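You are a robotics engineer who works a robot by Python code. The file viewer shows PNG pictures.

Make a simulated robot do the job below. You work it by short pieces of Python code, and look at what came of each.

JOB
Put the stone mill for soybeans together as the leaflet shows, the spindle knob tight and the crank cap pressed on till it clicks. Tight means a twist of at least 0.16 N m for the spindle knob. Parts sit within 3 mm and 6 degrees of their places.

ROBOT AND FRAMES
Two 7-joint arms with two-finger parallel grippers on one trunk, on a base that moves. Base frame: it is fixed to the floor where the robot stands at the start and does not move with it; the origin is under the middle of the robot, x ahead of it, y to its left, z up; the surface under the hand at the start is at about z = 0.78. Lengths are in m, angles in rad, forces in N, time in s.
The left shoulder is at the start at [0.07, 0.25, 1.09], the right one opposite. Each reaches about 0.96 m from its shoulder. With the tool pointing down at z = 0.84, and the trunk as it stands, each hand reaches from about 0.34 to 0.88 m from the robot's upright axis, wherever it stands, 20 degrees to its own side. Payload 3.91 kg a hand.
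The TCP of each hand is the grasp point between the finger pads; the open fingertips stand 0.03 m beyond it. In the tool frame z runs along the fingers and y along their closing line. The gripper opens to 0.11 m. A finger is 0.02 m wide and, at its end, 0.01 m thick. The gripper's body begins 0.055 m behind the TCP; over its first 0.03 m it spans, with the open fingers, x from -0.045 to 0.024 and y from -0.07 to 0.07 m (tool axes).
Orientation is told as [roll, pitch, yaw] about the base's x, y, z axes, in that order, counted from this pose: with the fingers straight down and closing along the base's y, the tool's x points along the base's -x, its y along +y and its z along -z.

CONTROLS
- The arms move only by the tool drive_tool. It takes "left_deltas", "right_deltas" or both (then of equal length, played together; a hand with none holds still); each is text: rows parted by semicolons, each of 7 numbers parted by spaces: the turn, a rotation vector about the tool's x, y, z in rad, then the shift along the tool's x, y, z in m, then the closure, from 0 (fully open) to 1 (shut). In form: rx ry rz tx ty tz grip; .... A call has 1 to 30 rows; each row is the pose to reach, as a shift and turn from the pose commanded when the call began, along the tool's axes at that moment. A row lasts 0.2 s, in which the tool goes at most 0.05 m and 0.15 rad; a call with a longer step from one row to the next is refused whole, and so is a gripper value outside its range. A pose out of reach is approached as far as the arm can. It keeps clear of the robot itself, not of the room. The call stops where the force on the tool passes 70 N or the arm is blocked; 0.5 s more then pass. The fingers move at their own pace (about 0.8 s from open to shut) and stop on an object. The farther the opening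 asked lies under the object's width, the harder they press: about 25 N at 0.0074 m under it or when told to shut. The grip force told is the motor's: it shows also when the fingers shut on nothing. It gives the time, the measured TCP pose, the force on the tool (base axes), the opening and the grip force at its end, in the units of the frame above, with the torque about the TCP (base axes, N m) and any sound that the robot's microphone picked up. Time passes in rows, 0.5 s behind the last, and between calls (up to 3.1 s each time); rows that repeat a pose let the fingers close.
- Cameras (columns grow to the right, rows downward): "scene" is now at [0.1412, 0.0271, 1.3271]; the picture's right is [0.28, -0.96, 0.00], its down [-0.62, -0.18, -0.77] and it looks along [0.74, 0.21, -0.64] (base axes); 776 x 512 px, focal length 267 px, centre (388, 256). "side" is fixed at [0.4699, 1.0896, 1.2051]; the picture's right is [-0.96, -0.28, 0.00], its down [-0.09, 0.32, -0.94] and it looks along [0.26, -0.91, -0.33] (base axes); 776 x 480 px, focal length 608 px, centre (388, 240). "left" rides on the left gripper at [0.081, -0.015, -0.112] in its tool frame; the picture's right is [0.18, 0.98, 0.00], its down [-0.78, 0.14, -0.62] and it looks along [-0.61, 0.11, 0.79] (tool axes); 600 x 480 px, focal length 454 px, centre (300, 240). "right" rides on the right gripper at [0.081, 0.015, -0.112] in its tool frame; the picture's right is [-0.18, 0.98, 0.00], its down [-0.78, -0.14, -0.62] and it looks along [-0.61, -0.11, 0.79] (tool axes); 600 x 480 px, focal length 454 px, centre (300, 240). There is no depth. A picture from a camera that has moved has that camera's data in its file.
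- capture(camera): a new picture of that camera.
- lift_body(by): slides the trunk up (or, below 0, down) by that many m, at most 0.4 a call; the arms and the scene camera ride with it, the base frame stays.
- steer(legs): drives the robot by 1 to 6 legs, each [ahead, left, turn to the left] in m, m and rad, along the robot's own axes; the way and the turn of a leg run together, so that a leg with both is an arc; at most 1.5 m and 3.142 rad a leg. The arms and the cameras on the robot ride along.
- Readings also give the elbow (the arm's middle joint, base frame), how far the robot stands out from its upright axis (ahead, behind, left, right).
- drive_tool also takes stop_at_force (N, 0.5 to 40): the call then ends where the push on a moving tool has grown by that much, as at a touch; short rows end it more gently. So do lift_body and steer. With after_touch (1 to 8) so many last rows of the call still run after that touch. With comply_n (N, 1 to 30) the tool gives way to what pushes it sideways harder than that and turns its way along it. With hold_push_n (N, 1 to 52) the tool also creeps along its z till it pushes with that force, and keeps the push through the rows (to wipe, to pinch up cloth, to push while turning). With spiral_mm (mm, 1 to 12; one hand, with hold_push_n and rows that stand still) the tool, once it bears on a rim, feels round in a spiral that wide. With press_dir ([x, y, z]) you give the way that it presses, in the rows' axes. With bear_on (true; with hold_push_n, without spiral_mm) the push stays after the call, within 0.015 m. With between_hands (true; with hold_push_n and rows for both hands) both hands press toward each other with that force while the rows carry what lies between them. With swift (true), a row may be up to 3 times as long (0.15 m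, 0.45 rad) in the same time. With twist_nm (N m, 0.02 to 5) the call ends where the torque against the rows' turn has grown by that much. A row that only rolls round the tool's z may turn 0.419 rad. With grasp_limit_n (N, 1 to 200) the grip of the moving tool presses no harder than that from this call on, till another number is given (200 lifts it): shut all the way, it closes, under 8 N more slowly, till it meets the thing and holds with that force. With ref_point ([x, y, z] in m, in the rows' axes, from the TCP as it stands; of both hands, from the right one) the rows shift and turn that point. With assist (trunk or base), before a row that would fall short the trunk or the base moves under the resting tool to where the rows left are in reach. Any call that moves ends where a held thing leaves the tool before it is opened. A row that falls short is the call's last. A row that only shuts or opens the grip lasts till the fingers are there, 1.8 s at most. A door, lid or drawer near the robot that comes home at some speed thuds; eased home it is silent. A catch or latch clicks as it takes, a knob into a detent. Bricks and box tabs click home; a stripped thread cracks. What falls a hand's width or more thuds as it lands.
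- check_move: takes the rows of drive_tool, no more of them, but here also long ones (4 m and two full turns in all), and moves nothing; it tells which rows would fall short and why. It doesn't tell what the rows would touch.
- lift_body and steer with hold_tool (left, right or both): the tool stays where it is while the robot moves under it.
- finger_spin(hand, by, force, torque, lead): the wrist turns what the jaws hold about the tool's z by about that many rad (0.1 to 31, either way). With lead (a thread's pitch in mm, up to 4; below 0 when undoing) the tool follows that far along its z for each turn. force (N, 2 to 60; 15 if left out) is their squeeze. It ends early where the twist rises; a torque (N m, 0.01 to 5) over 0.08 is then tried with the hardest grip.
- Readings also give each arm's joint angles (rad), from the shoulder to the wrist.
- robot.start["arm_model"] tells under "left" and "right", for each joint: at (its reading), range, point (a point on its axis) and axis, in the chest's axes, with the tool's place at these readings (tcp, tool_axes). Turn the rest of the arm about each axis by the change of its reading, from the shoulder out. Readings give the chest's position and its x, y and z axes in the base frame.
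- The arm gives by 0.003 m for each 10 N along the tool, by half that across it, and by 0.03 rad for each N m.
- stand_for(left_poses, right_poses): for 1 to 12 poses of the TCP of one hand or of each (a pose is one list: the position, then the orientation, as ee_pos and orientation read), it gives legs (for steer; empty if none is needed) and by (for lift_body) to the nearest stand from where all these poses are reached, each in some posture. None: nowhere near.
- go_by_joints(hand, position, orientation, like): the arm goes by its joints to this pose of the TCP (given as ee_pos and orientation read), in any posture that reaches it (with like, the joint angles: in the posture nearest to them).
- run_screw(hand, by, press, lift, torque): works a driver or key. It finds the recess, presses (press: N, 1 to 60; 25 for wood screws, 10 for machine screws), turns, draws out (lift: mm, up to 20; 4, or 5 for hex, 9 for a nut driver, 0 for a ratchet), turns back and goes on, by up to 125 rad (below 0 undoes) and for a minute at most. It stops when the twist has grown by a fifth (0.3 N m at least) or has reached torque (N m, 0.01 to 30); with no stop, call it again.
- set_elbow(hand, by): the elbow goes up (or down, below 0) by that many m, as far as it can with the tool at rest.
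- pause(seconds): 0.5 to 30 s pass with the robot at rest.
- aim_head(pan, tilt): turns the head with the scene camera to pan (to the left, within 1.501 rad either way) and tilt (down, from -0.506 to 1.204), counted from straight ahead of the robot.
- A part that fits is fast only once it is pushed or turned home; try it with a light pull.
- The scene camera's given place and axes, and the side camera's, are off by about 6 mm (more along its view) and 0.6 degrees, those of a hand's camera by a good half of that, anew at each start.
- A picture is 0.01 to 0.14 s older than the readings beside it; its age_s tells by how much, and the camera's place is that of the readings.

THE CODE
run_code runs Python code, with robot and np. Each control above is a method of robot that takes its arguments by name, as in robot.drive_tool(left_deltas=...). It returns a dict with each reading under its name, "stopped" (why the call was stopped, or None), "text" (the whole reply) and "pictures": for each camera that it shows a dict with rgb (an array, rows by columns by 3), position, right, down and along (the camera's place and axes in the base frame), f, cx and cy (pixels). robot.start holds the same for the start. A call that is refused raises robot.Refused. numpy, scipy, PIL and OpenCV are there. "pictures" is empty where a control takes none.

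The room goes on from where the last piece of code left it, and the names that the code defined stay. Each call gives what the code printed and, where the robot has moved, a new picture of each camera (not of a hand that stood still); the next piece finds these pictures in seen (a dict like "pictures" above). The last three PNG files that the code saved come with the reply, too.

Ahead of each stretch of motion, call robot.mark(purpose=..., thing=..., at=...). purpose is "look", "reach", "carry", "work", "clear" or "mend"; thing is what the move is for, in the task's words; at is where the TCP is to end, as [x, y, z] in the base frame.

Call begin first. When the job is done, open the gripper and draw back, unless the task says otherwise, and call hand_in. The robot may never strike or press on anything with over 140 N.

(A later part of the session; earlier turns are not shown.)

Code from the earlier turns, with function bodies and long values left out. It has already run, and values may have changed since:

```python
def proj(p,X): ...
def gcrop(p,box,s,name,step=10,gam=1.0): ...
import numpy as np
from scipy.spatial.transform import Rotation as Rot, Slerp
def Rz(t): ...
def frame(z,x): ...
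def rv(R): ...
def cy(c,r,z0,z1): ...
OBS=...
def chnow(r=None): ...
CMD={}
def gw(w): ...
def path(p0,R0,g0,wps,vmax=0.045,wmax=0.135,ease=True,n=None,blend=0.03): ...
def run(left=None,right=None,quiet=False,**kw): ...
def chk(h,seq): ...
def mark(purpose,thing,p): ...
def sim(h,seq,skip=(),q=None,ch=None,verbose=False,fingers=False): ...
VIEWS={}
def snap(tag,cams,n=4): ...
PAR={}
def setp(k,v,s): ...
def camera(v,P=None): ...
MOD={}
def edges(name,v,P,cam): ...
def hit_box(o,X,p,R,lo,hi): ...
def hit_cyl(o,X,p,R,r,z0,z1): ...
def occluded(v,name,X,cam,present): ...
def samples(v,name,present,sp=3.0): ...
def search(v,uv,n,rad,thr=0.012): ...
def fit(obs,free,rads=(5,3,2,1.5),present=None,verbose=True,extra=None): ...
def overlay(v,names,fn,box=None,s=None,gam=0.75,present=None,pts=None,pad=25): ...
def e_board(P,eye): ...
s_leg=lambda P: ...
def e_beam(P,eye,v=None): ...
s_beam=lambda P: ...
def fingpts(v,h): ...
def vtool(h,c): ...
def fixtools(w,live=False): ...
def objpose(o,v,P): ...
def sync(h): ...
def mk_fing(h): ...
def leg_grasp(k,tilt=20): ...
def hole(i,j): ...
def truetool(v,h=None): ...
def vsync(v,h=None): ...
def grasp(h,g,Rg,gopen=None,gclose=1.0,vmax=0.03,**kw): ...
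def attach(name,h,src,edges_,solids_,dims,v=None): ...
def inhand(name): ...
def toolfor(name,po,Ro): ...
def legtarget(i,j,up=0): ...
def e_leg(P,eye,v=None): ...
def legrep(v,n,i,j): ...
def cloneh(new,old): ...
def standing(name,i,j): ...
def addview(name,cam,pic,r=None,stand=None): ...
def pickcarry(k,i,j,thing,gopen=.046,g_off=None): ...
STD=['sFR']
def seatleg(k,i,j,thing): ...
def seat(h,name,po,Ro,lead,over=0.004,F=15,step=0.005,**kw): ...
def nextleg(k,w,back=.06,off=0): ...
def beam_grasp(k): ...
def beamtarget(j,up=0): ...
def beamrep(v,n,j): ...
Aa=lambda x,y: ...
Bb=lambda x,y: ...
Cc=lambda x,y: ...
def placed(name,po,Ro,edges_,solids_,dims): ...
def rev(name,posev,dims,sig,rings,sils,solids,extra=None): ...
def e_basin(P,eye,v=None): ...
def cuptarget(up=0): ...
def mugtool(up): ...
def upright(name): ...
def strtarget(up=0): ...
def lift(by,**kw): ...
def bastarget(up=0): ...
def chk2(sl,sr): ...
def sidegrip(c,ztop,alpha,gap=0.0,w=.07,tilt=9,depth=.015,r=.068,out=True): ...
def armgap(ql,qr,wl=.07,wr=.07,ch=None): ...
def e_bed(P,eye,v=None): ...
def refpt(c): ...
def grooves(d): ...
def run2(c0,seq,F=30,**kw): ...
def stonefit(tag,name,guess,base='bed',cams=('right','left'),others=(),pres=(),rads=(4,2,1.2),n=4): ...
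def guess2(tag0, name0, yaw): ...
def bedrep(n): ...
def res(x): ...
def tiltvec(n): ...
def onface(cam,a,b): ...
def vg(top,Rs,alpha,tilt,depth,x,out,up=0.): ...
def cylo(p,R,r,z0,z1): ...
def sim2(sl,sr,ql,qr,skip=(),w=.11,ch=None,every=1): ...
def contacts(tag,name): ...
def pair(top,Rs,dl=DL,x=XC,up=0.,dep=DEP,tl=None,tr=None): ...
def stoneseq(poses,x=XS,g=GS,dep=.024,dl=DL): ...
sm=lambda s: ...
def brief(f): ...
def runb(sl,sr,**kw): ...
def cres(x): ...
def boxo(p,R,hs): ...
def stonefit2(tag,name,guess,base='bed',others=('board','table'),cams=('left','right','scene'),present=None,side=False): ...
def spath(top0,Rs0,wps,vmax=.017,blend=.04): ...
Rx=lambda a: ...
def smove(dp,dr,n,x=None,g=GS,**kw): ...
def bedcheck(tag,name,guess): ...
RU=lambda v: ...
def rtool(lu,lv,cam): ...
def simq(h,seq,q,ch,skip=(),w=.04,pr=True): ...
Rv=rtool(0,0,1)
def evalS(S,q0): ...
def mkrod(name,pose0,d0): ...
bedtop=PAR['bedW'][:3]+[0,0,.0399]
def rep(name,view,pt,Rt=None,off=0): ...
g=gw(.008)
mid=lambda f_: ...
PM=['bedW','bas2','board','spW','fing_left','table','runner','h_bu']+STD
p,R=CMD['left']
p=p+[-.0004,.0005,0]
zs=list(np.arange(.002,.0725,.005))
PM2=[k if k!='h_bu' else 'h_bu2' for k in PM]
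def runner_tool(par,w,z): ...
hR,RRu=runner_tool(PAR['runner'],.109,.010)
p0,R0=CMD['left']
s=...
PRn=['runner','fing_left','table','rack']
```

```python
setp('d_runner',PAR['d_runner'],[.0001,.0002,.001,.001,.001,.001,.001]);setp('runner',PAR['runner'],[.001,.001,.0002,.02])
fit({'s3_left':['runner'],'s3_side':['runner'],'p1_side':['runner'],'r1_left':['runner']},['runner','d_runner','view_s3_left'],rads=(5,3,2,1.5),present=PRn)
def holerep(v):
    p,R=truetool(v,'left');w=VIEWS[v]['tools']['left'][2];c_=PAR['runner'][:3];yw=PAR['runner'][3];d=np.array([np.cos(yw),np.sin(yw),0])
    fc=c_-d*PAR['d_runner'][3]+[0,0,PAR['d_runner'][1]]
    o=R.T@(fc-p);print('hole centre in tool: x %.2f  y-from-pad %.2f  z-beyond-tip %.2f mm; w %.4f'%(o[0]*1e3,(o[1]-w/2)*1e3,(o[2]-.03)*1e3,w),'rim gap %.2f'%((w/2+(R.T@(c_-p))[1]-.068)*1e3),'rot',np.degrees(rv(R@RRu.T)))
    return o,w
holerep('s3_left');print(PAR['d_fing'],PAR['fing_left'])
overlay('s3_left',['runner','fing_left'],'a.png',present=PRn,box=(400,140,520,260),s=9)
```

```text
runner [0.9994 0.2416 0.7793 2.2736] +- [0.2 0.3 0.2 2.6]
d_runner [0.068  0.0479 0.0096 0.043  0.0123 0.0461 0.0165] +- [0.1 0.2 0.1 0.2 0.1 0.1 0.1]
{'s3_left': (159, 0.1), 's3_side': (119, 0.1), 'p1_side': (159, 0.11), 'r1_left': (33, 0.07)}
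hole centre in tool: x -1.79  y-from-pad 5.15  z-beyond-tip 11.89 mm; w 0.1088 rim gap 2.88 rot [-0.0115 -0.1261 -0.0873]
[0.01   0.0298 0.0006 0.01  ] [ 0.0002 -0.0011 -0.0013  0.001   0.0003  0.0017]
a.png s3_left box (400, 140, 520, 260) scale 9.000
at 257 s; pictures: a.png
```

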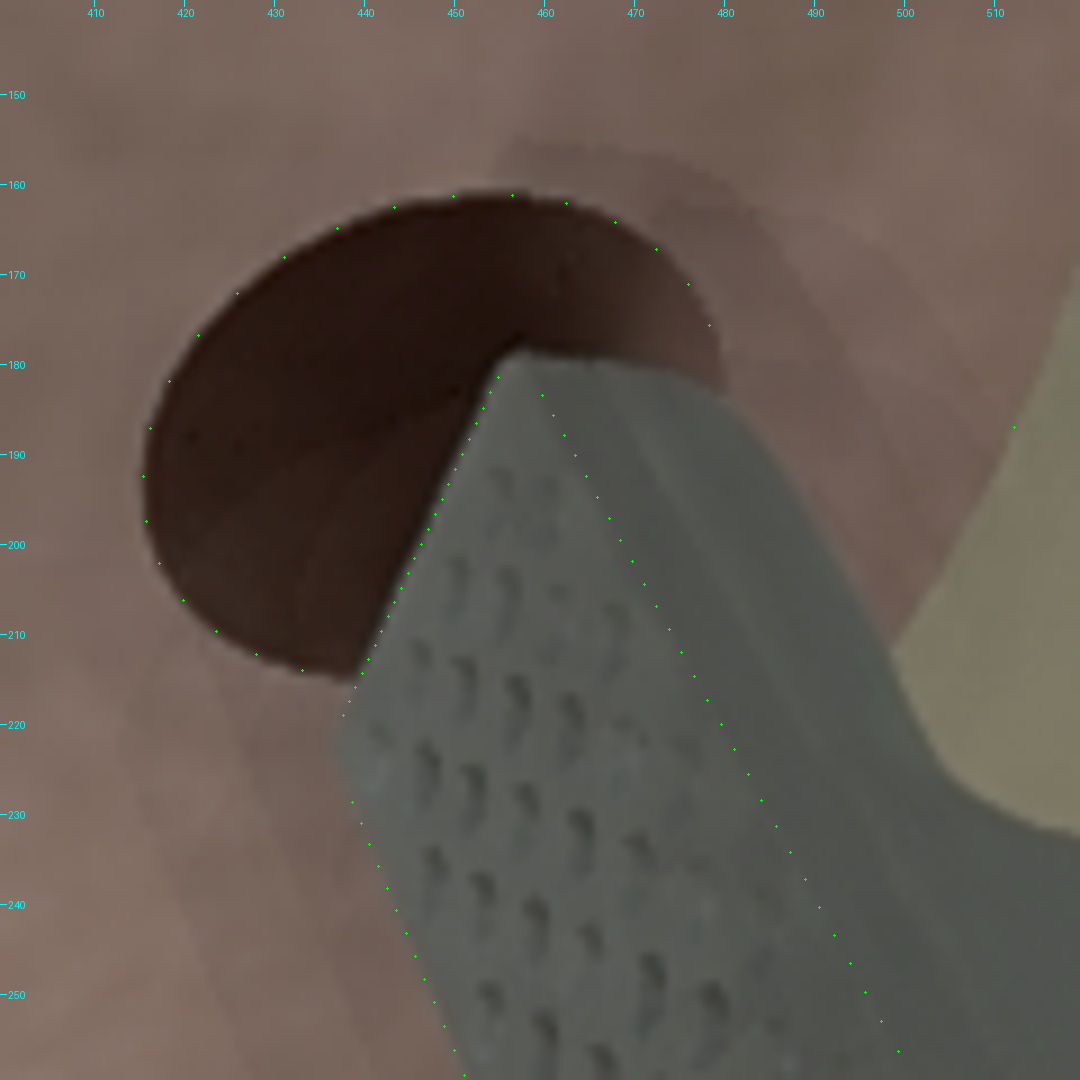

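```python
vsync('s3_left');o,w=holerep('s3_left');p,R=CMD['left']
RRu=runner_tool(PAR['runner'],w,0)[1]
p1=p+R@[o[0],o[1]-w/2-.0054,o[2]-.03-.003]
r=run(left=[(p1+[0,0,.004],RRu,0),(p1,RRu,0)])
snap('s4',['left'],5);fit({'s4_left':['runner']},['view_s4_left'],rads=(5,3,2,1.5),present=PRn)
o,w=holerep('s4_left');vsync('s4_left');p,R=CMD['left']
p2=p+R@[o[0],o[1]-w/2-.0054,o[2]-.03]
if abs(o[0])<.0012 and abs(o[1]-w/2-.0054)<.0012:
    r=run(left=[(p2-[0,0,z],R,0) for z in(-.001,.002,.005,.01,.015,.02,.025)],stop_at_force=6)
```

```text
vsync left [1.5099 1.0263 1.7705] [-0.0002 -0.0022 -0.0015]
hole centre in tool: x -1.79  y-from-pad 5.15  z-beyond-tip 11.89 mm; w 0.1088 rim gap 2.88 rot [-0.0115 -0.1261 -0.0873]
t 258.2 stopped: None
  left p [0.9885 0.2546 0.8596] z [ 0.003 -0.002 -1.   ] x [0.766 0.642 0.001] F [-0.2  0.5 -0.3] Tq [0.01 0.01 0.  ] w 0.1088 ff 0.1 q [ 0.86  1.57 -1.77  1.57  1.57 -0.66 -1.45]
  | left joints allow a turn about the tool's z of: [1.571, -4.363]
  | stops so far: 1, the hardest at 72 N
{'s4_left': (160, 0.1)}
hole centre in tool: x 0.30  y-from-pad 5.59  z-beyond-tip 2.11 mm; w 0.1088 rim gap 3.41 rot [ 0.0462 -0.0436 -0.2522]
vsync left [-0.2548 -0.0426 -0.7919] [ 0.0008 -0.0008 -0.0044]
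t 260.0 stopped: None
  left p [0.9885 0.2543 0.8318] z [ 0.003 -0.001 -1.   ] x [0.765 0.644 0.002] F [ 0.3  1.  -0.1] Tq [-0.    0.02 -0.03] w 0.1088 ff 0.0 q [ 0.83  1.51 -1.79  1.51  1.59 -0.61 -1.46]
  | left joints allow a turn about the tool's z of: [1.571, -4.363]
  | stops so far: 1, the hardest at 72 N
at 260 s; pictures: scene, left, side
```

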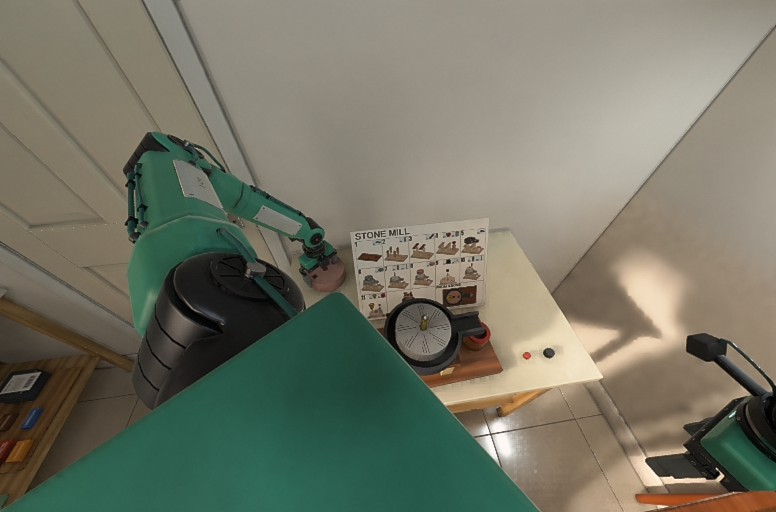

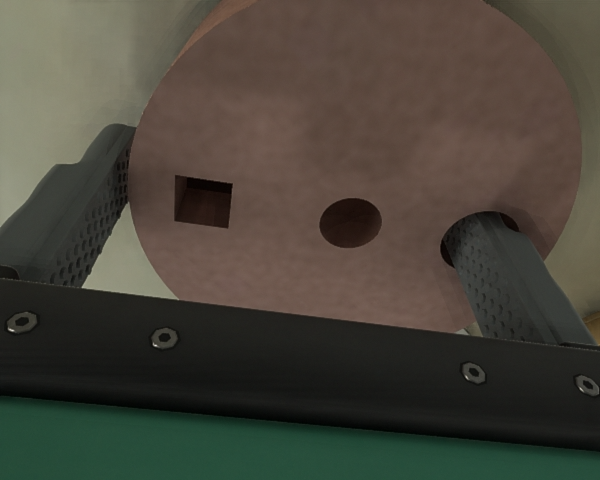

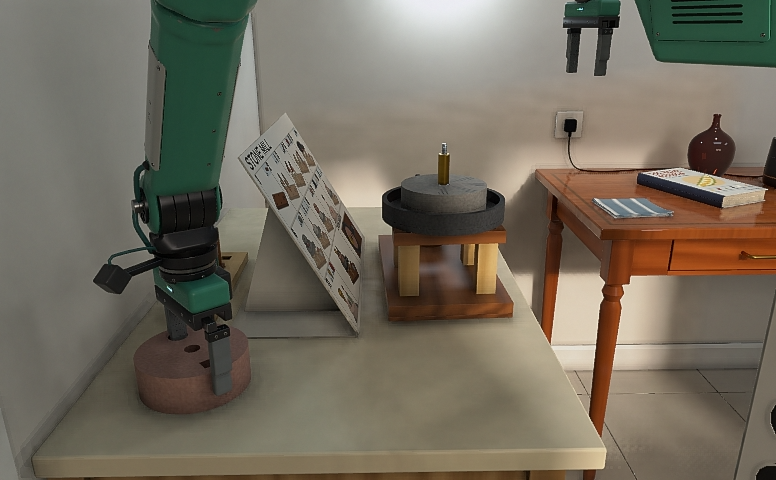

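```python
p,R=CMD['left'];p=p+R@[0,.0006,0]
r=run(left=[(p,R,gw(.085)),(p,R,gw(.085))])
snap('s5',['left'],3);fit({'s5_left':['runner']},['view_s5_left'],rads=(5,3,2,1.5),present=PRn)
keep=CMD['left'];CMD['left']=truetool('s5_left','left');attach('h_ru','left',objpose(MOD['runner'],None,PAR),MOD['runner']['edges'],MOD['runner']['solids'],MOD['runner']['dims']);CMD['left']=keep
print(PAR['h_ru'])
mark('carry','runner',bedtop+[0,-.016,.053])
r=run(left=[(p+[0,0,z],R,gw(.085)) for z in(.002,.006,.012,.018,.022)])
snap('s6',['left','side'],3);cloneh('h_ru2','h_ru')
fit({'s6_left':['h_ru2']},['h_ru2'],rads=(5,3,2,1.5),present=['h_ru2','fing_left']);print((PAR['h_ru2']-PAR['h_ru'])*1000)
```

```text
t 260.8 stopped: None
  left p [0.9889 0.2545 0.832 ] z [ 0.002 -0.002 -1.   ] x [0.765 0.644 0.   ] F [-0.4  0.1  1.4] Tq [ 0.05  0.25 -0.02] w 0.1027 ff 25.0 q [ 0.83  1.51 -1.79  1.51  1.59 -0.61 -1.46]
  | left joints allow a turn about the tool's z of: [1.571, -4.363]
  | stops so far: 1, the hardest at 72 N
{'s5_left': (160, 0.26)}
[0.0002 0.015  0.0522 0.     0.     0.    ]
t 262.3 stopped: None
  left p [0.9885 0.2541 0.8541] z [-0.005  0.006 -1.   ] x [0.768 0.641 0.   ] F [ -0.1   0.4 -17.5] Tq [0.15 0.17 0.02] w 0.1027 ff 24.9 q [ 0.85  1.56 -1.76  1.56  1.57 -0.66 -1.45]
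  | left joints allow a turn about the tool's z of: [1.571, -4.363]
  | stops so far: 1, the hardest at 72 N
h_ru2 [ 0.0001  0.0149  0.0522 -0.0002 -0.0018 -0.0078] +- [0.2 0.1 0.1 5.1 3.3 2.8]
{'s6_left': (155, 0.13)}
[-0.1286 -0.0937 -0.0284 -0.188  -1.75   -7.8275]
at 262 s; pictures: scene, left, side
```

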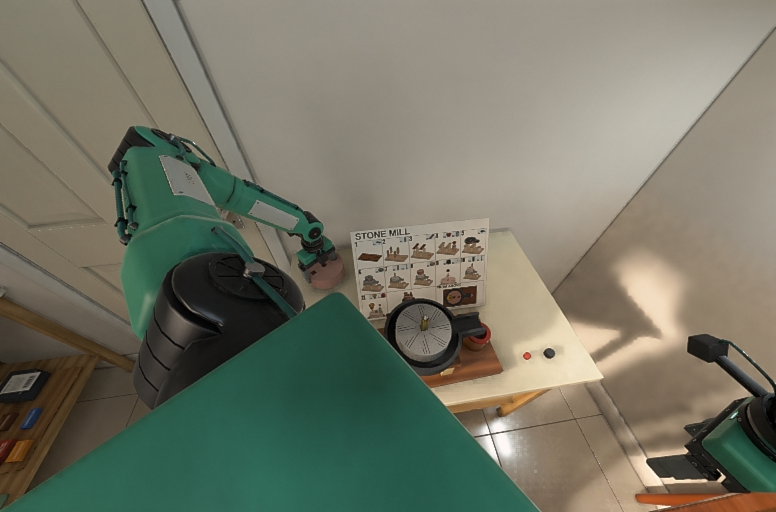

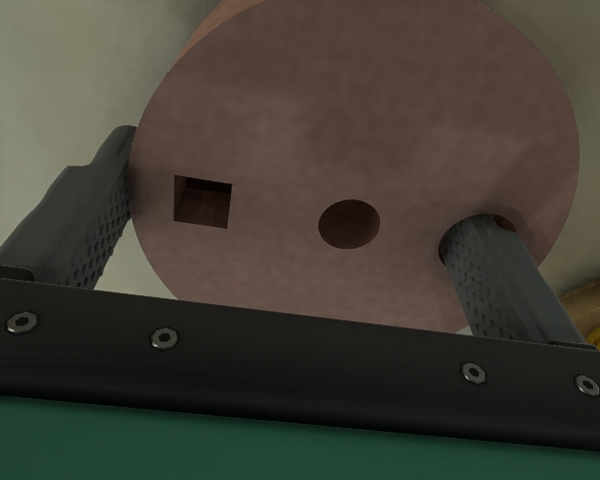

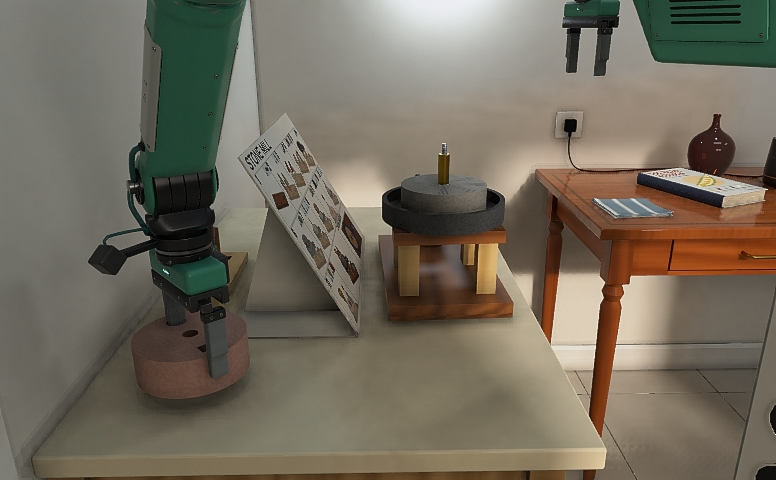

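```python
OBS.pop('runner',None);g=gw(.085)
Rru=Rz(.05-np.pi/2);spx=np.r_[PAR['spW'][:2],0]
pH,RH=toolfor('h_ru2',spx+[0,0,1.0315+.009],Rru)
p0,R0=CMD['left'];tot=rv(RH@R0.T);print(np.degrees(tot));mid=lambda f_:Rot.from_rotvec(tot*f_).as_matrix()@R0
s=path(p0,R0,g,[(np.array([.97,.265,.92]),mid(.1),g),(np.array([.85,.25,1.06]),mid(.45),g),(np.array([.80,.08,1.12]),mid(.75),g),(pH+[.02,.005,.018],RH,g),(pH,RH,g)],vmax=.022,wmax=.095,blend=.05)
print(len(s));q=sim('left',s,fingers=True);t_=chk('left',s)
t_,Q_=inhand('h_ru2');ang=np.linspace(0,6.28,40);RP=np.vstack([np.c_[r_*np.cos(ang),r_*np.sin(ang),0*ang+z_] for r_,z_ in((.068,0),(.068,.024),(.068,.048),(.05,0),(.03,0),(.012,0))])@Q_.T+t_
for a in s[::2]: print(a[0],min((round(float(OBS[k](a[0]+RP@a[1].T).min()),4),k) for k in OBS))
```

```text
[ -0.0021   0.0689 143.198 ]
32
sim left rows 32 worst (0.0376, 'spM', 'fing', 31) ikerr 0.0002 q [ 1.1   1.05 -1.31  2.38  1.31 -1.63  2.34]
check left : every row is in reach
[0.9872 0.2552 0.861 ] (0.0275, 'table')
[0.976  0.2603 0.8951] (0.0616, 'table')
[0.9572 0.2621 0.9307] (0.0789, 'leaf')
[0.9337 0.2605 0.9624] (0.0627, 'leaf')
[0.908  0.2572 0.9923] (0.0549, 'leaf')
[0.8823 0.254  1.0223] (0.0544, 'leaf')
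[0.8597 0.2429 1.0488] (0.0527, 'leaf')
[0.8423 0.2185 1.0693] (0.0462, 'leaf')
[0.8298 0.1814 1.0842] (0.0382, 'leaf')
[0.8182 0.142  1.0981] (0.0427, 'leaf')
[0.8046 0.1035 1.1103] (0.0605, 'leaf')
[0.7843 0.068  1.1167] (0.0832, 'leaf')
[0.7569 0.0357 1.117 ] (0.0594, 'spM')
[0.7268 0.0046 1.1149] (0.0309, 'spM')
[ 0.6964 -0.0234  1.1093] (0.0248, 'spM')
[ 0.6702 -0.042   1.0987] (0.0142, 'spM')
at 262 s; pictures: scene, side
```

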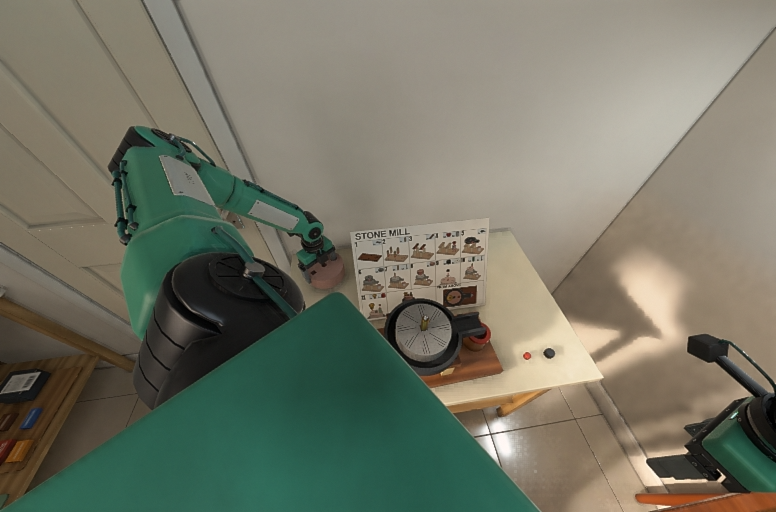

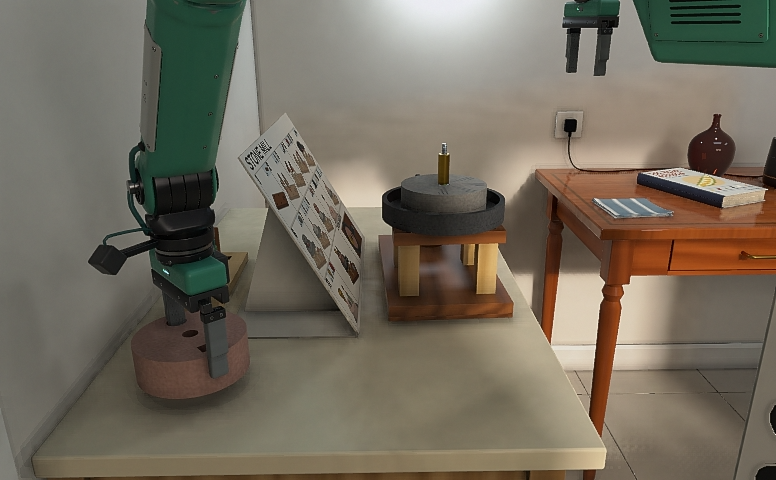

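```python
snap('s7',['left'],3);cloneh('h_ru3','h_ru2')
fit({'s7_left':['h_ru3']},['h_ru3'],rads=(3,2,1.5),present=['h_ru3','fing_left']);d_=(PAR['h_ru3']-PAR['h_ru2'])*1000;print(d_)
s=path(p0,R0,g,[(np.array([.97,.265,.92]),mid(.1),g),(np.array([.85,.25,1.06]),mid(.45),g),(np.array([.80,.08,1.12]),mid(.75),g),(pH+[.02,.005,.018],RH,g),(pH,RH,g)],n=30,vmax=.03,wmax=.12,blend=.05);print(len(s))
if abs(d_[2])<.3 and len(s)==30:
    r=run(left=s)
    snap('t1',['left','side','scene'],6)
    setp('buW',np.r_[PAR['spW'][:2],.9663],[.0008,.0008,.0003]);MOD['buW']=dict(MOD['bush'],pose='buW')
    PM=['bedW','bas2','board','spW','buW','fing_left','table','h_ru3']+STD
    overlay('t1_left',['h_ru3','bedW','bas2','board','spW','buW'],'a.png',present=PM,box=(0,0,600,340))
    overlay('t1_side',['h_ru3','bedW','spW','buW'],'b.png',present=PM,box=(380,70,510,210),s=8)
```

```text
h_ru3 [ 0.0001  0.0149  0.0522 -0.0004 -0.0018 -0.0078] +- [0.2 0.1 0.1 5.1 3.3 2.8]
{'s7_left': (156, 0.13)}
[ 0.0088 -0.004   0.0022 -0.2372 -0.0856 -0.015 ]
30
t 268.7 stopped: None
  left p [ 0.6673 -0.0456  1.095 ] z [ 0.    -0.002 -1.   ] x [-0.999 -0.054  0.   ] F [  0.4  -0.7 -17.7] Tq [-0.26 -0.03  0.  ] w 0.1027 ff 25.2 q [ 1.17  1.06 -1.39  2.38  1.31 -1.59  2.35]
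  | left joints allow a turn about the tool's z of: [5.411, -0.698]
  | stops so far: 1, the hardest at 72 N
a.png t1_left box (0, 0, 600, 340) scale 2.167
b.png t1_side box (380, 70, 510, 210) scale 8.000
at 269 s; pictures: scene, left, side, a.png, b.png
```

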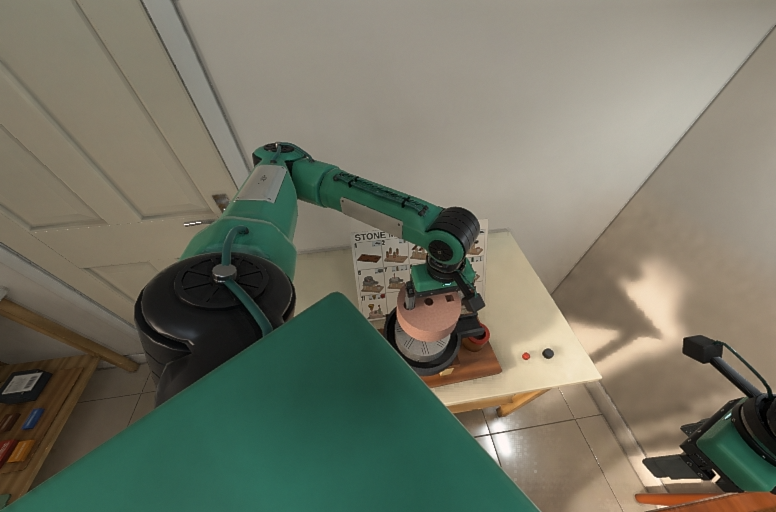

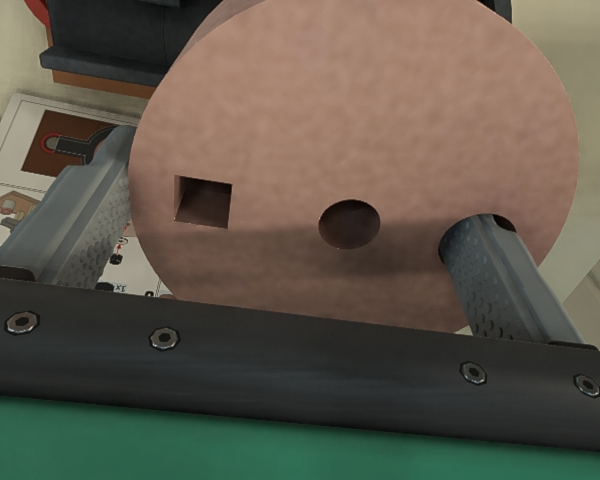

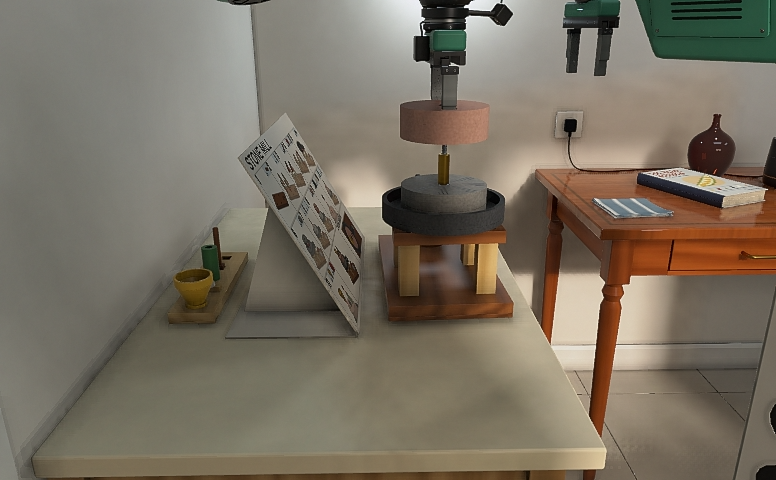

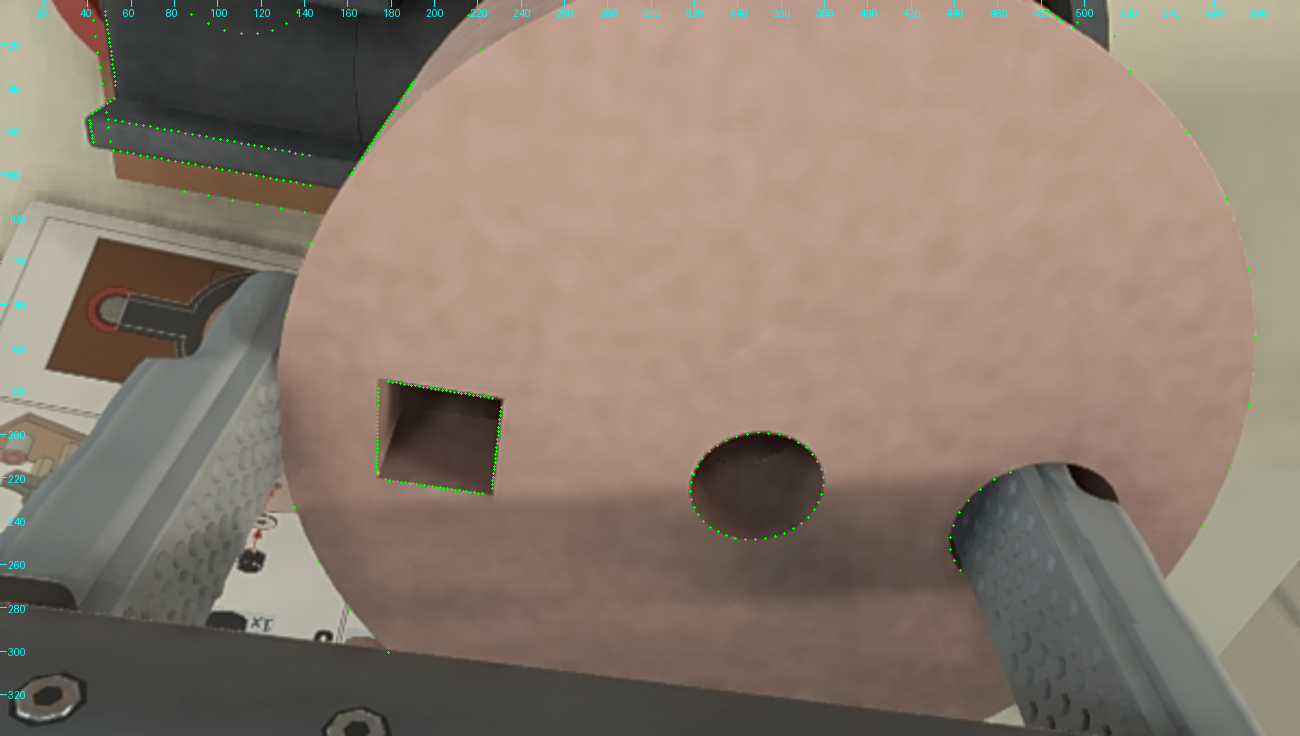

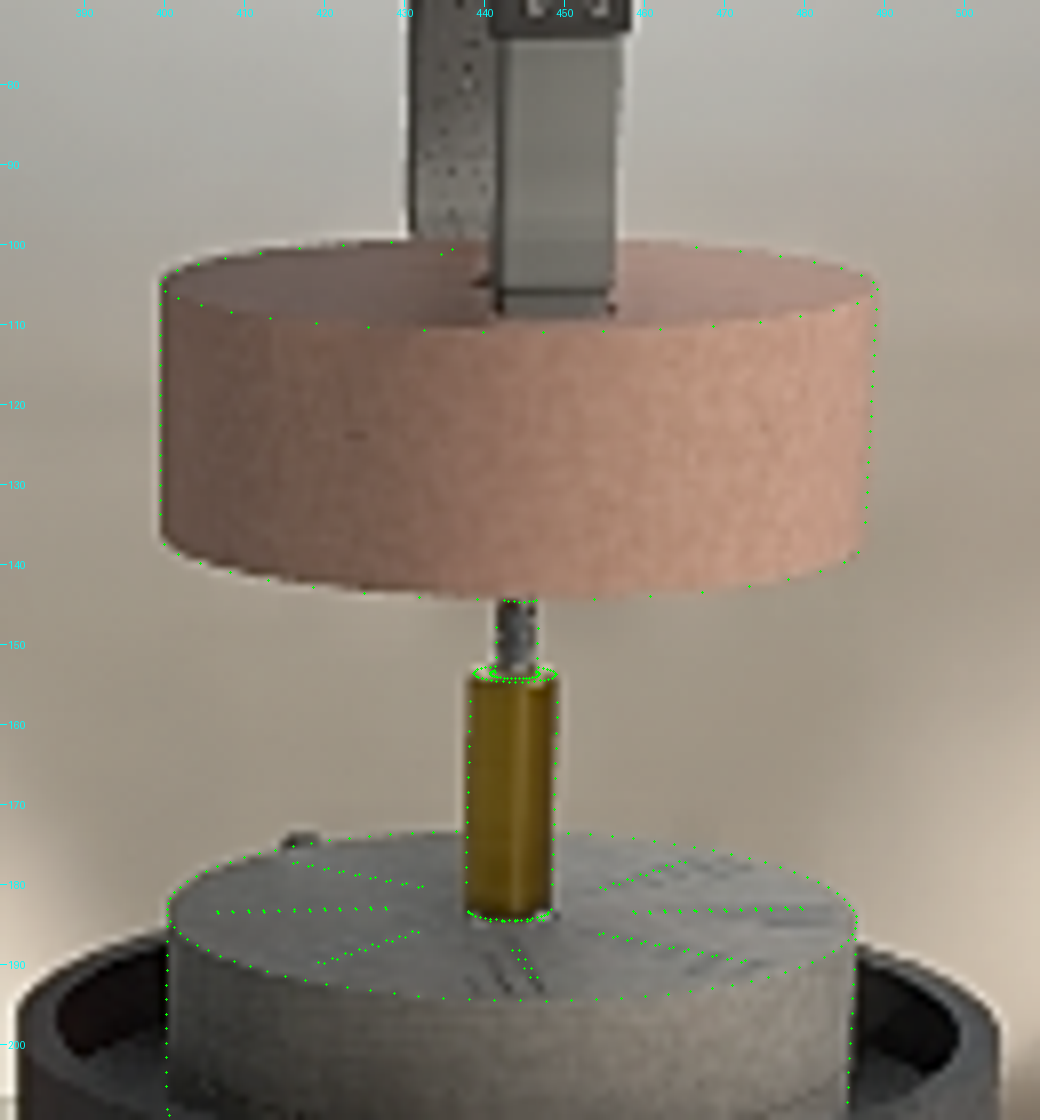

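```python
def runrep(tag):
    global PM
    fit({tag+'_left':['bas2','board','pbR','bedW'],tag+'_scene':['bedW','bas2','board','table']},['view_'+tag+'_left','view_'+tag+'_scene'],rads=(5,3,2,1.5),present=PM,verbose=True)
    po,Ro=rep('h_ru3',tag+'_left',PAR['buW'][:3],Rru)
    t=rv(Ro@Rz(-1.52).T);setp('ruW',np.r_[po,-1.52+t[2],t[:2]],[.003]*3+[.02,.01,.01]);MOD['ruW']=dict(MOD['runner'],pose='ruW')
    pr=[k if k!='h_ru3' else 'ruW' for k in PM]
    fit({tag+'_side':['ruW'],tag+'_scene':['ruW']},['ruW'],rads=(3,2,1.5),present=pr)
    p2,R2=objpose(MOD['ruW'],None,PAR);print('world fit off',(p2-PAR['buW'][:3])*1000,np.degrees(rv(R2@Rru.T)))
    return (po,Ro),(p2,R2)
fit({'t1_side':['buW'],'s3_side':['buW']},['buW'],rads=(2,1.5),present=[k for k in PM if k!='h_ru3'])
A_,B_=runrep('t1')
overlay('t1_scene',['ruW','bedW','bas2','board'],'a.png',present=[k if k!='h_ru3' else 'ruW' for k in PM],box=(370,265,510,395),s=8)
```

```text
buW [ 0.6645 -0.0274  0.9662] +- [0.2 0.7 0.2]
{'t1_side': (98, 0.37), 's3_side': (99, 0.36)}
{'t1_left': (95, 0.21), 't1_scene': (368, 0.27)}
h_ru3 off mm [ 0.5285 -4.0337 74.4608] rot deg [-0.0729  0.0634 -0.224 ]
ruW [ 0.6653 -0.0304  1.041  -1.5248 -0.0011  0.002 ] +- [ 0.4  0.5  0.3 19.6  5.1  5.4]
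{'t1_side': (79, 0.1), 't1_scene': (68, 0.26)}
world fit off [ 0.828  -2.9746 74.8437] [-0.0622  0.1131 -0.2305]
a.png t1_scene box (370, 265, 510, 395) scale 8.000
at 269 s; pictures: a.png
```

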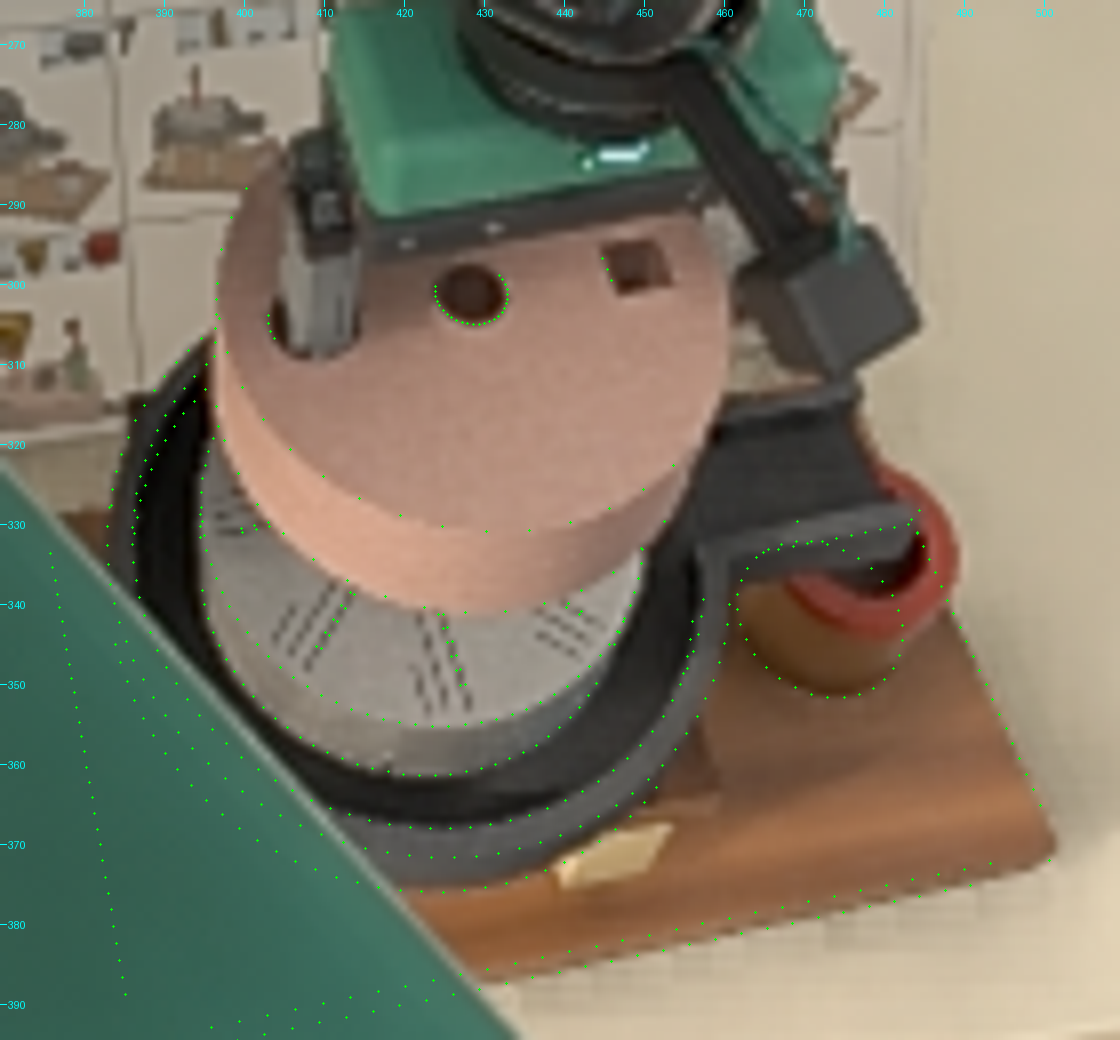

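```python
p,R=CMD['left'];p=p+[-.0007,.0035,0];R=Rz(.004)@R
r=run(left=[(p-[0,0,z],R,g) for z in(.002,.007,.014,.02,.023)])
snap('t2',['left','side','scene'],6);A_,B_=runrep('t2')
```

```text
t 270.7 stopped: None
  left p [ 0.6655 -0.041   1.0723] z [-0.002 -0.001 -1.   ] x [-0.998 -0.063  0.002] F [ -0.4   0.2 -15.9] Tq [-0.28 -0.01 -0.02] w 0.1027 ff 25.4 q [ 1.12  1.06 -1.42  2.38  1.25 -1.56  2.35]
  | left joints allow a turn about the tool's z of: [5.411, -0.698]
  | stops so far: 1, the hardest at 72 N
{'t2_left': (108, 0.23), 't2_scene': (329, 0.25)}
h_ru3 off mm [-1.0227  0.6432 51.6918] rot deg [0.0225 0.0903 0.2728]
ruW [ 0.6638 -0.0257  1.018  -1.5141  0.0017  0.003 ] +- [ 0.4  0.5  0.3 18.9  5.5  5.9]
{'t2_side': (75, 0.07), 't2_scene': (62, 0.21)}
world fit off [-0.6069  1.6973 51.869 ] [0.0986 0.171  0.3819]
at 271 s; pictures: scene, left, side
```

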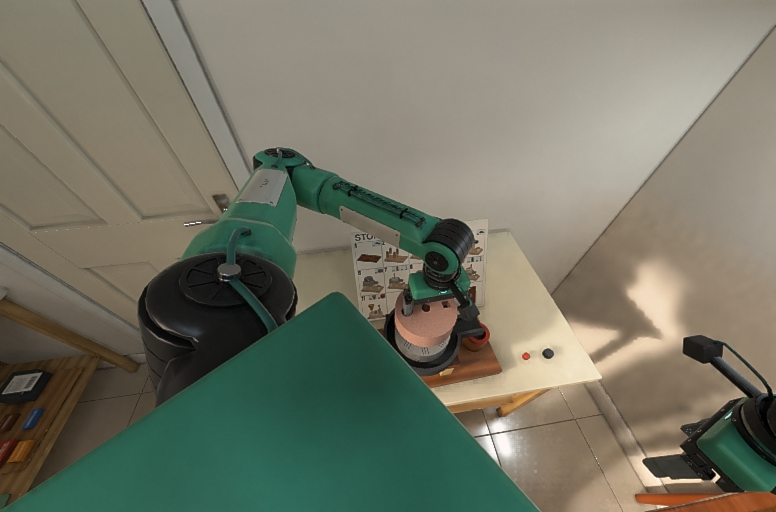

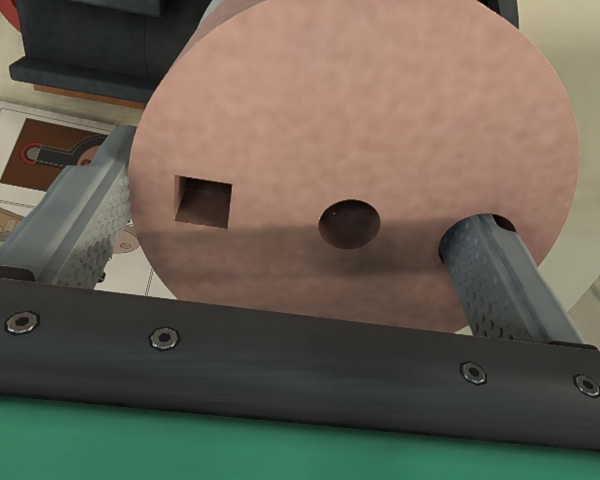

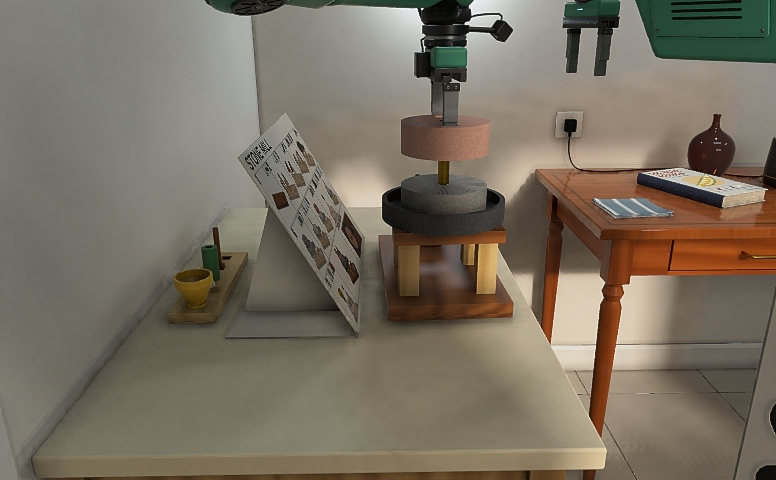

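```python
p,R=CMD['left'];p=p+[.0003,-.001,0];R=Rz(-.004)@R
r=run(left=[(p-[0,0,z],R,g) for z in np.arange(.002,.058,.005)],stop_at_force=14)
snap('t3',['left','side','scene'],5);A_,B_=runrep('t3')
```

```text
t 274.0 stopped: stopped in row 12 (left hand): the force on the tool changed by as much as was asked; the commanded pose now lies on the row's line, as far along as the tool got
  left p [ 0.6649 -0.042   1.0192] z [-0.     0.001 -1.   ] x [-0.998 -0.063  0.   ] F [ -0.5  -0.7 -17. ] Tq [-0.22 -0.02 -0.03] w 0.1027 ff 25.1 q [ 1.04  1.04 -1.48  2.32  1.12 -1.48  2.34]
  | left joints allow a turn about the tool's z of: [5.411, -0.698]
  | stops so far: 1, the hardest at 72 N
  | stopped in row 12 (left hand): the force on the tool changed by as much as was asked; the commanded pose now lies on the row's line, as far along as the tool got
{'t3_left': (93, 0.25), 't3_scene': (307, 0.25)}
h_ru3 off mm [-0.8235  0.3944 -0.4331] rot deg [0.1108 0.0502 0.1646]
ruW [ 0.6636 -0.0265  0.9663 -1.5185  0.0035  0.0023] +- [ 0.4  0.6  0.4 18.3  6.   6.5]
{'t3_side': (73, 0.06), 't3_scene': (55, 0.18)}
world fit off [-0.8394  0.8411  0.1506] [0.2007 0.1333 0.1304]
at 274 s; pictures: scene, left, side
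```

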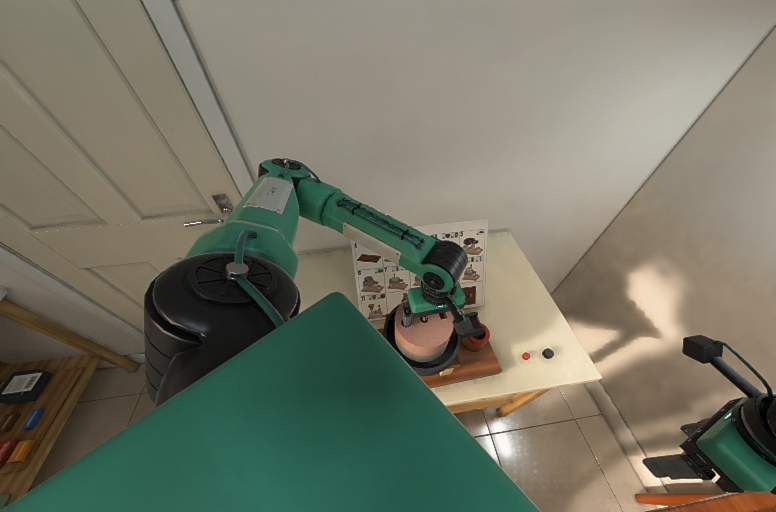

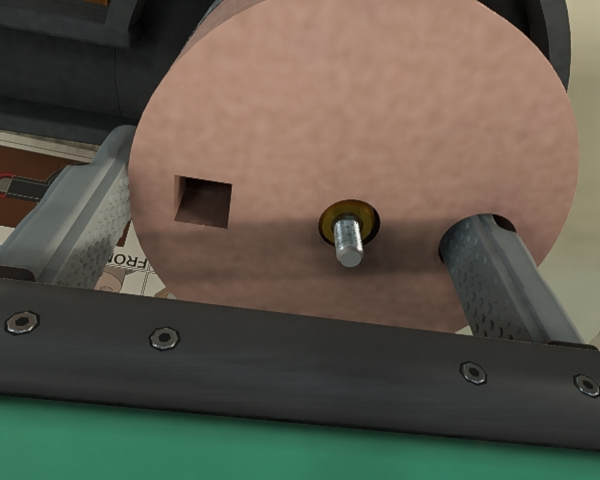

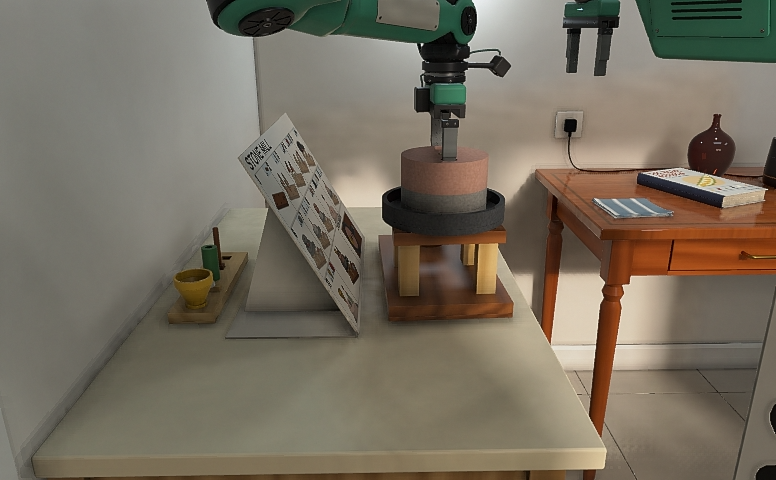

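```python
wp=np.array([1.0517,.0027,.81]);out=[]
for k,v in VIEWS.items():
    if v['cam'] in('left','right') and 'rgb' in v:
        try: c_=camera(k)
        except Exception as e: continue
        z_=(wp-c_['position'])@c_['along']
        if z_>0:
            x_,y_=proj(c_,wp)
            if 0<x_<600 and 0<y_<340: out.append((k,np.round(c_['position'],2),int(x_),int(y_)))
for o in out: print(o)
gcrop(VIEWS['r1_left']['rgb'],(450,240,600,360),8,'a.png',gam=.6)
snap('t4',['side'],24);gcrop(VIEWS['t4_side']['rgb'],(195,265,235,305),25,'b.png',gam=.6,step=5)
```

```text
('s2_right', array([ 0.58, -0.07,  1.16]), 342, 176)
('t1_left', array([ 0.59, -0.07,  1.2 ]), 267, 334)
at 274 s; pictures: a.png, b.png
```

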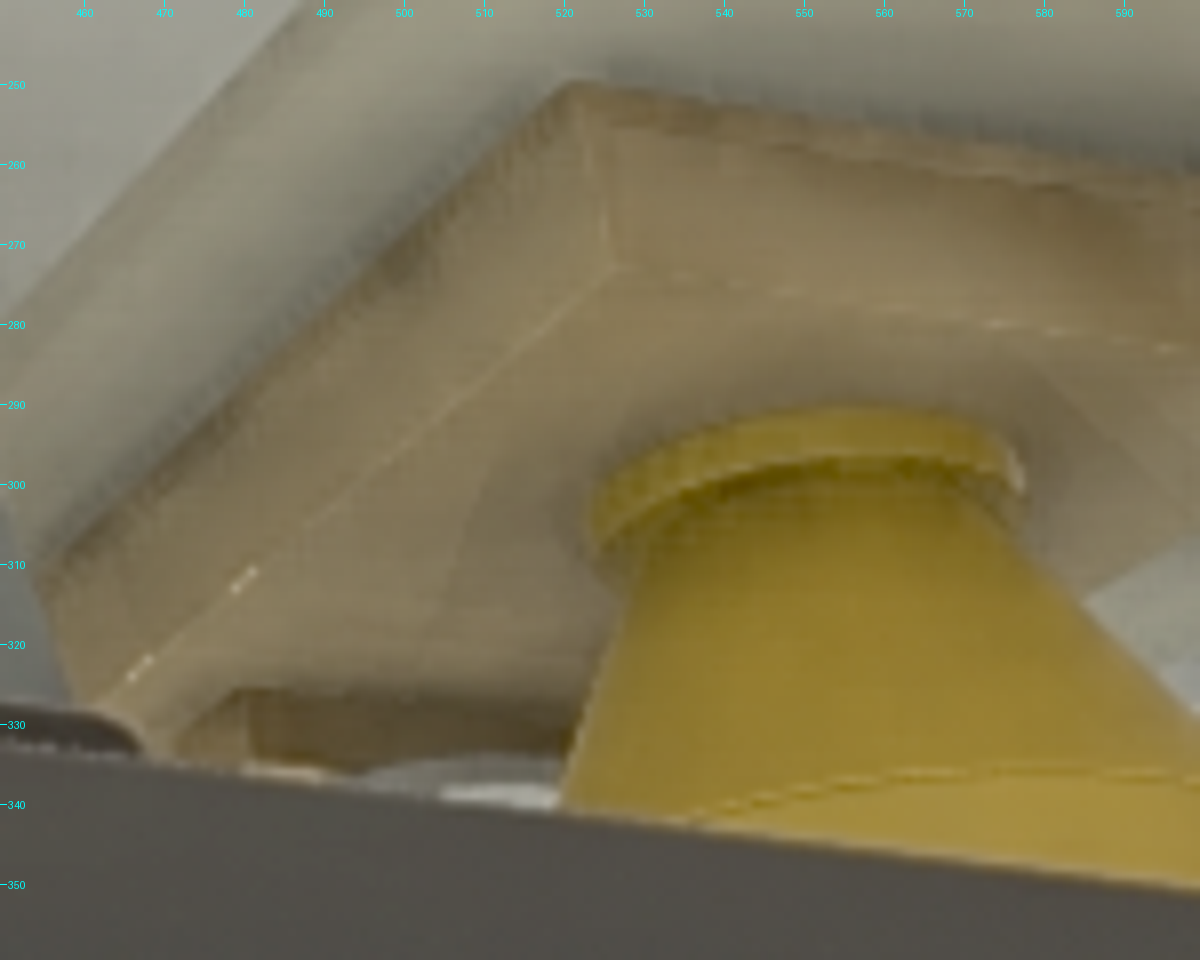

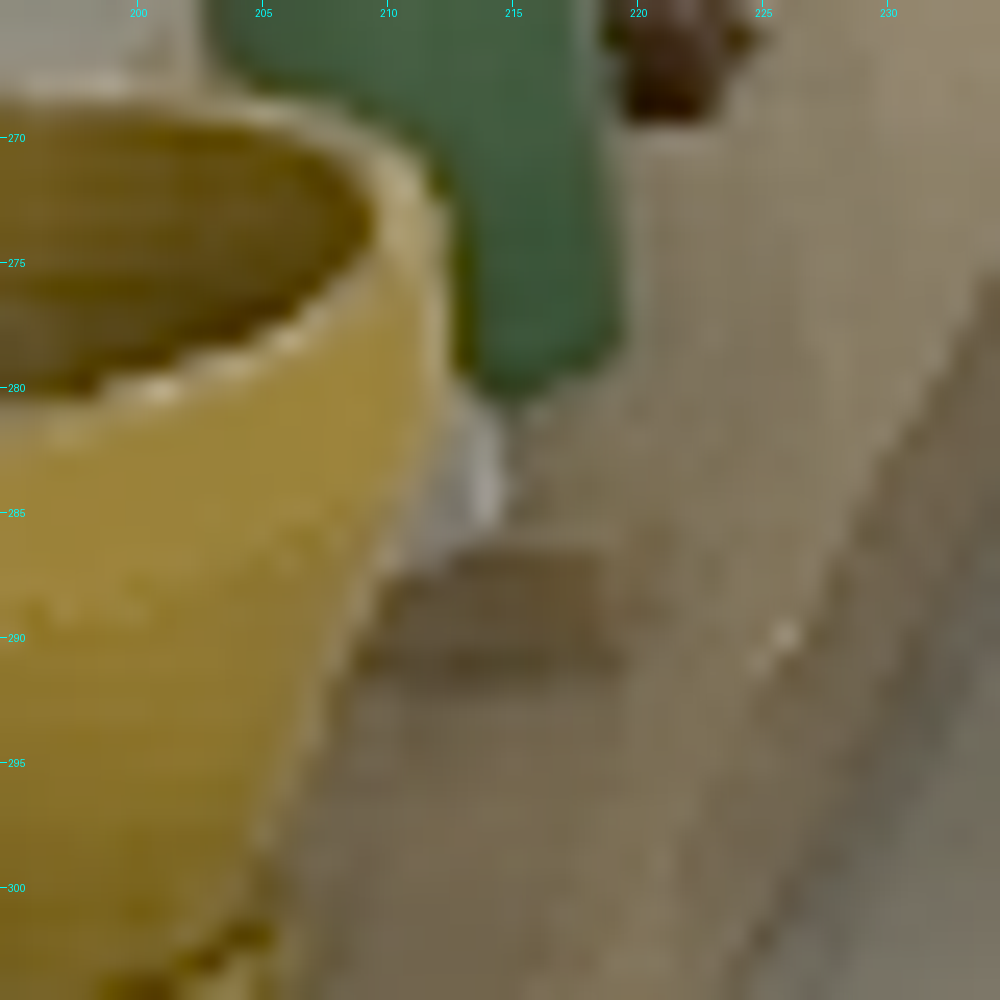

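```python
OBS['runM']=cy(PAR['bedW'][:2],.068,.966,1.0143);OBS['spM']=cy(bedtop[:2],.004,.966,1.0315)
OBS['hopper']=cy((1.051,.0527),.03,.79,.848);OBS['sleeve']=cy((1.0523,-.0473),.013,.79,.855);OBS['pin']=cy((1.053,-.0973),.005,.79,.873)
sync('left');p0,R0=CMD['left'];Rrk=Rz(.012)@Rv
hW=np.array([1.0515,.0,.895]);tot=rv(Rrk@R0.T);mid=lambda f_:Rot.from_rotvec(tot*f_).as_matrix()@R0
g1=gw(.108)
s0=[(p0-[0,0,.0015],R0,g),(p0-[0,0,.0015],R0,g1),(p0+[0,0,.004],R0,g1),(p0+[0,0,.016],R0,g1),(p0+[0,0,.034],R0,g1)]
s1=path(s0[-1][0],R0,g1,[(p0+[0.01,0,.075],R0,g1),(np.array([.86,-.02,1.14]),mid(.65),gw(.07)),(np.array([1.045,.0,1.13]),Rrk,gw(.045)),(hW+[0,0,.09],Rrk,gw(.045)),(hW,Rrk,gw(.045))],blend=.045)
q=sim('left',s1,fingers=True);t_=chk('left',s0+s1);print(len(s0+s1))
q2=simq('left',[(hW,Rrk),(np.array([1.0515,.003,.838]),Rrk)],q,chnow(),skip=('rack','table'),w=.04)
```

```text
sim left rows 21 worst (0.0244, 'runM', 'fing', 0) ikerr 0.0000 q [ 0.99  1.12 -1.47  1.21  1.48 -1.09 -0.46]
check left : every row is in reach
26
   left 2 (0.0122, 'leaf', 'fore', 1) ik 0.0001 q [ 0.92  1.04 -1.48  1.08  1.5  -0.99 -0.51] margin j6 0.92 elbow [0.88 0.26 1.23]
at 274 s; pictures: scene, side
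```

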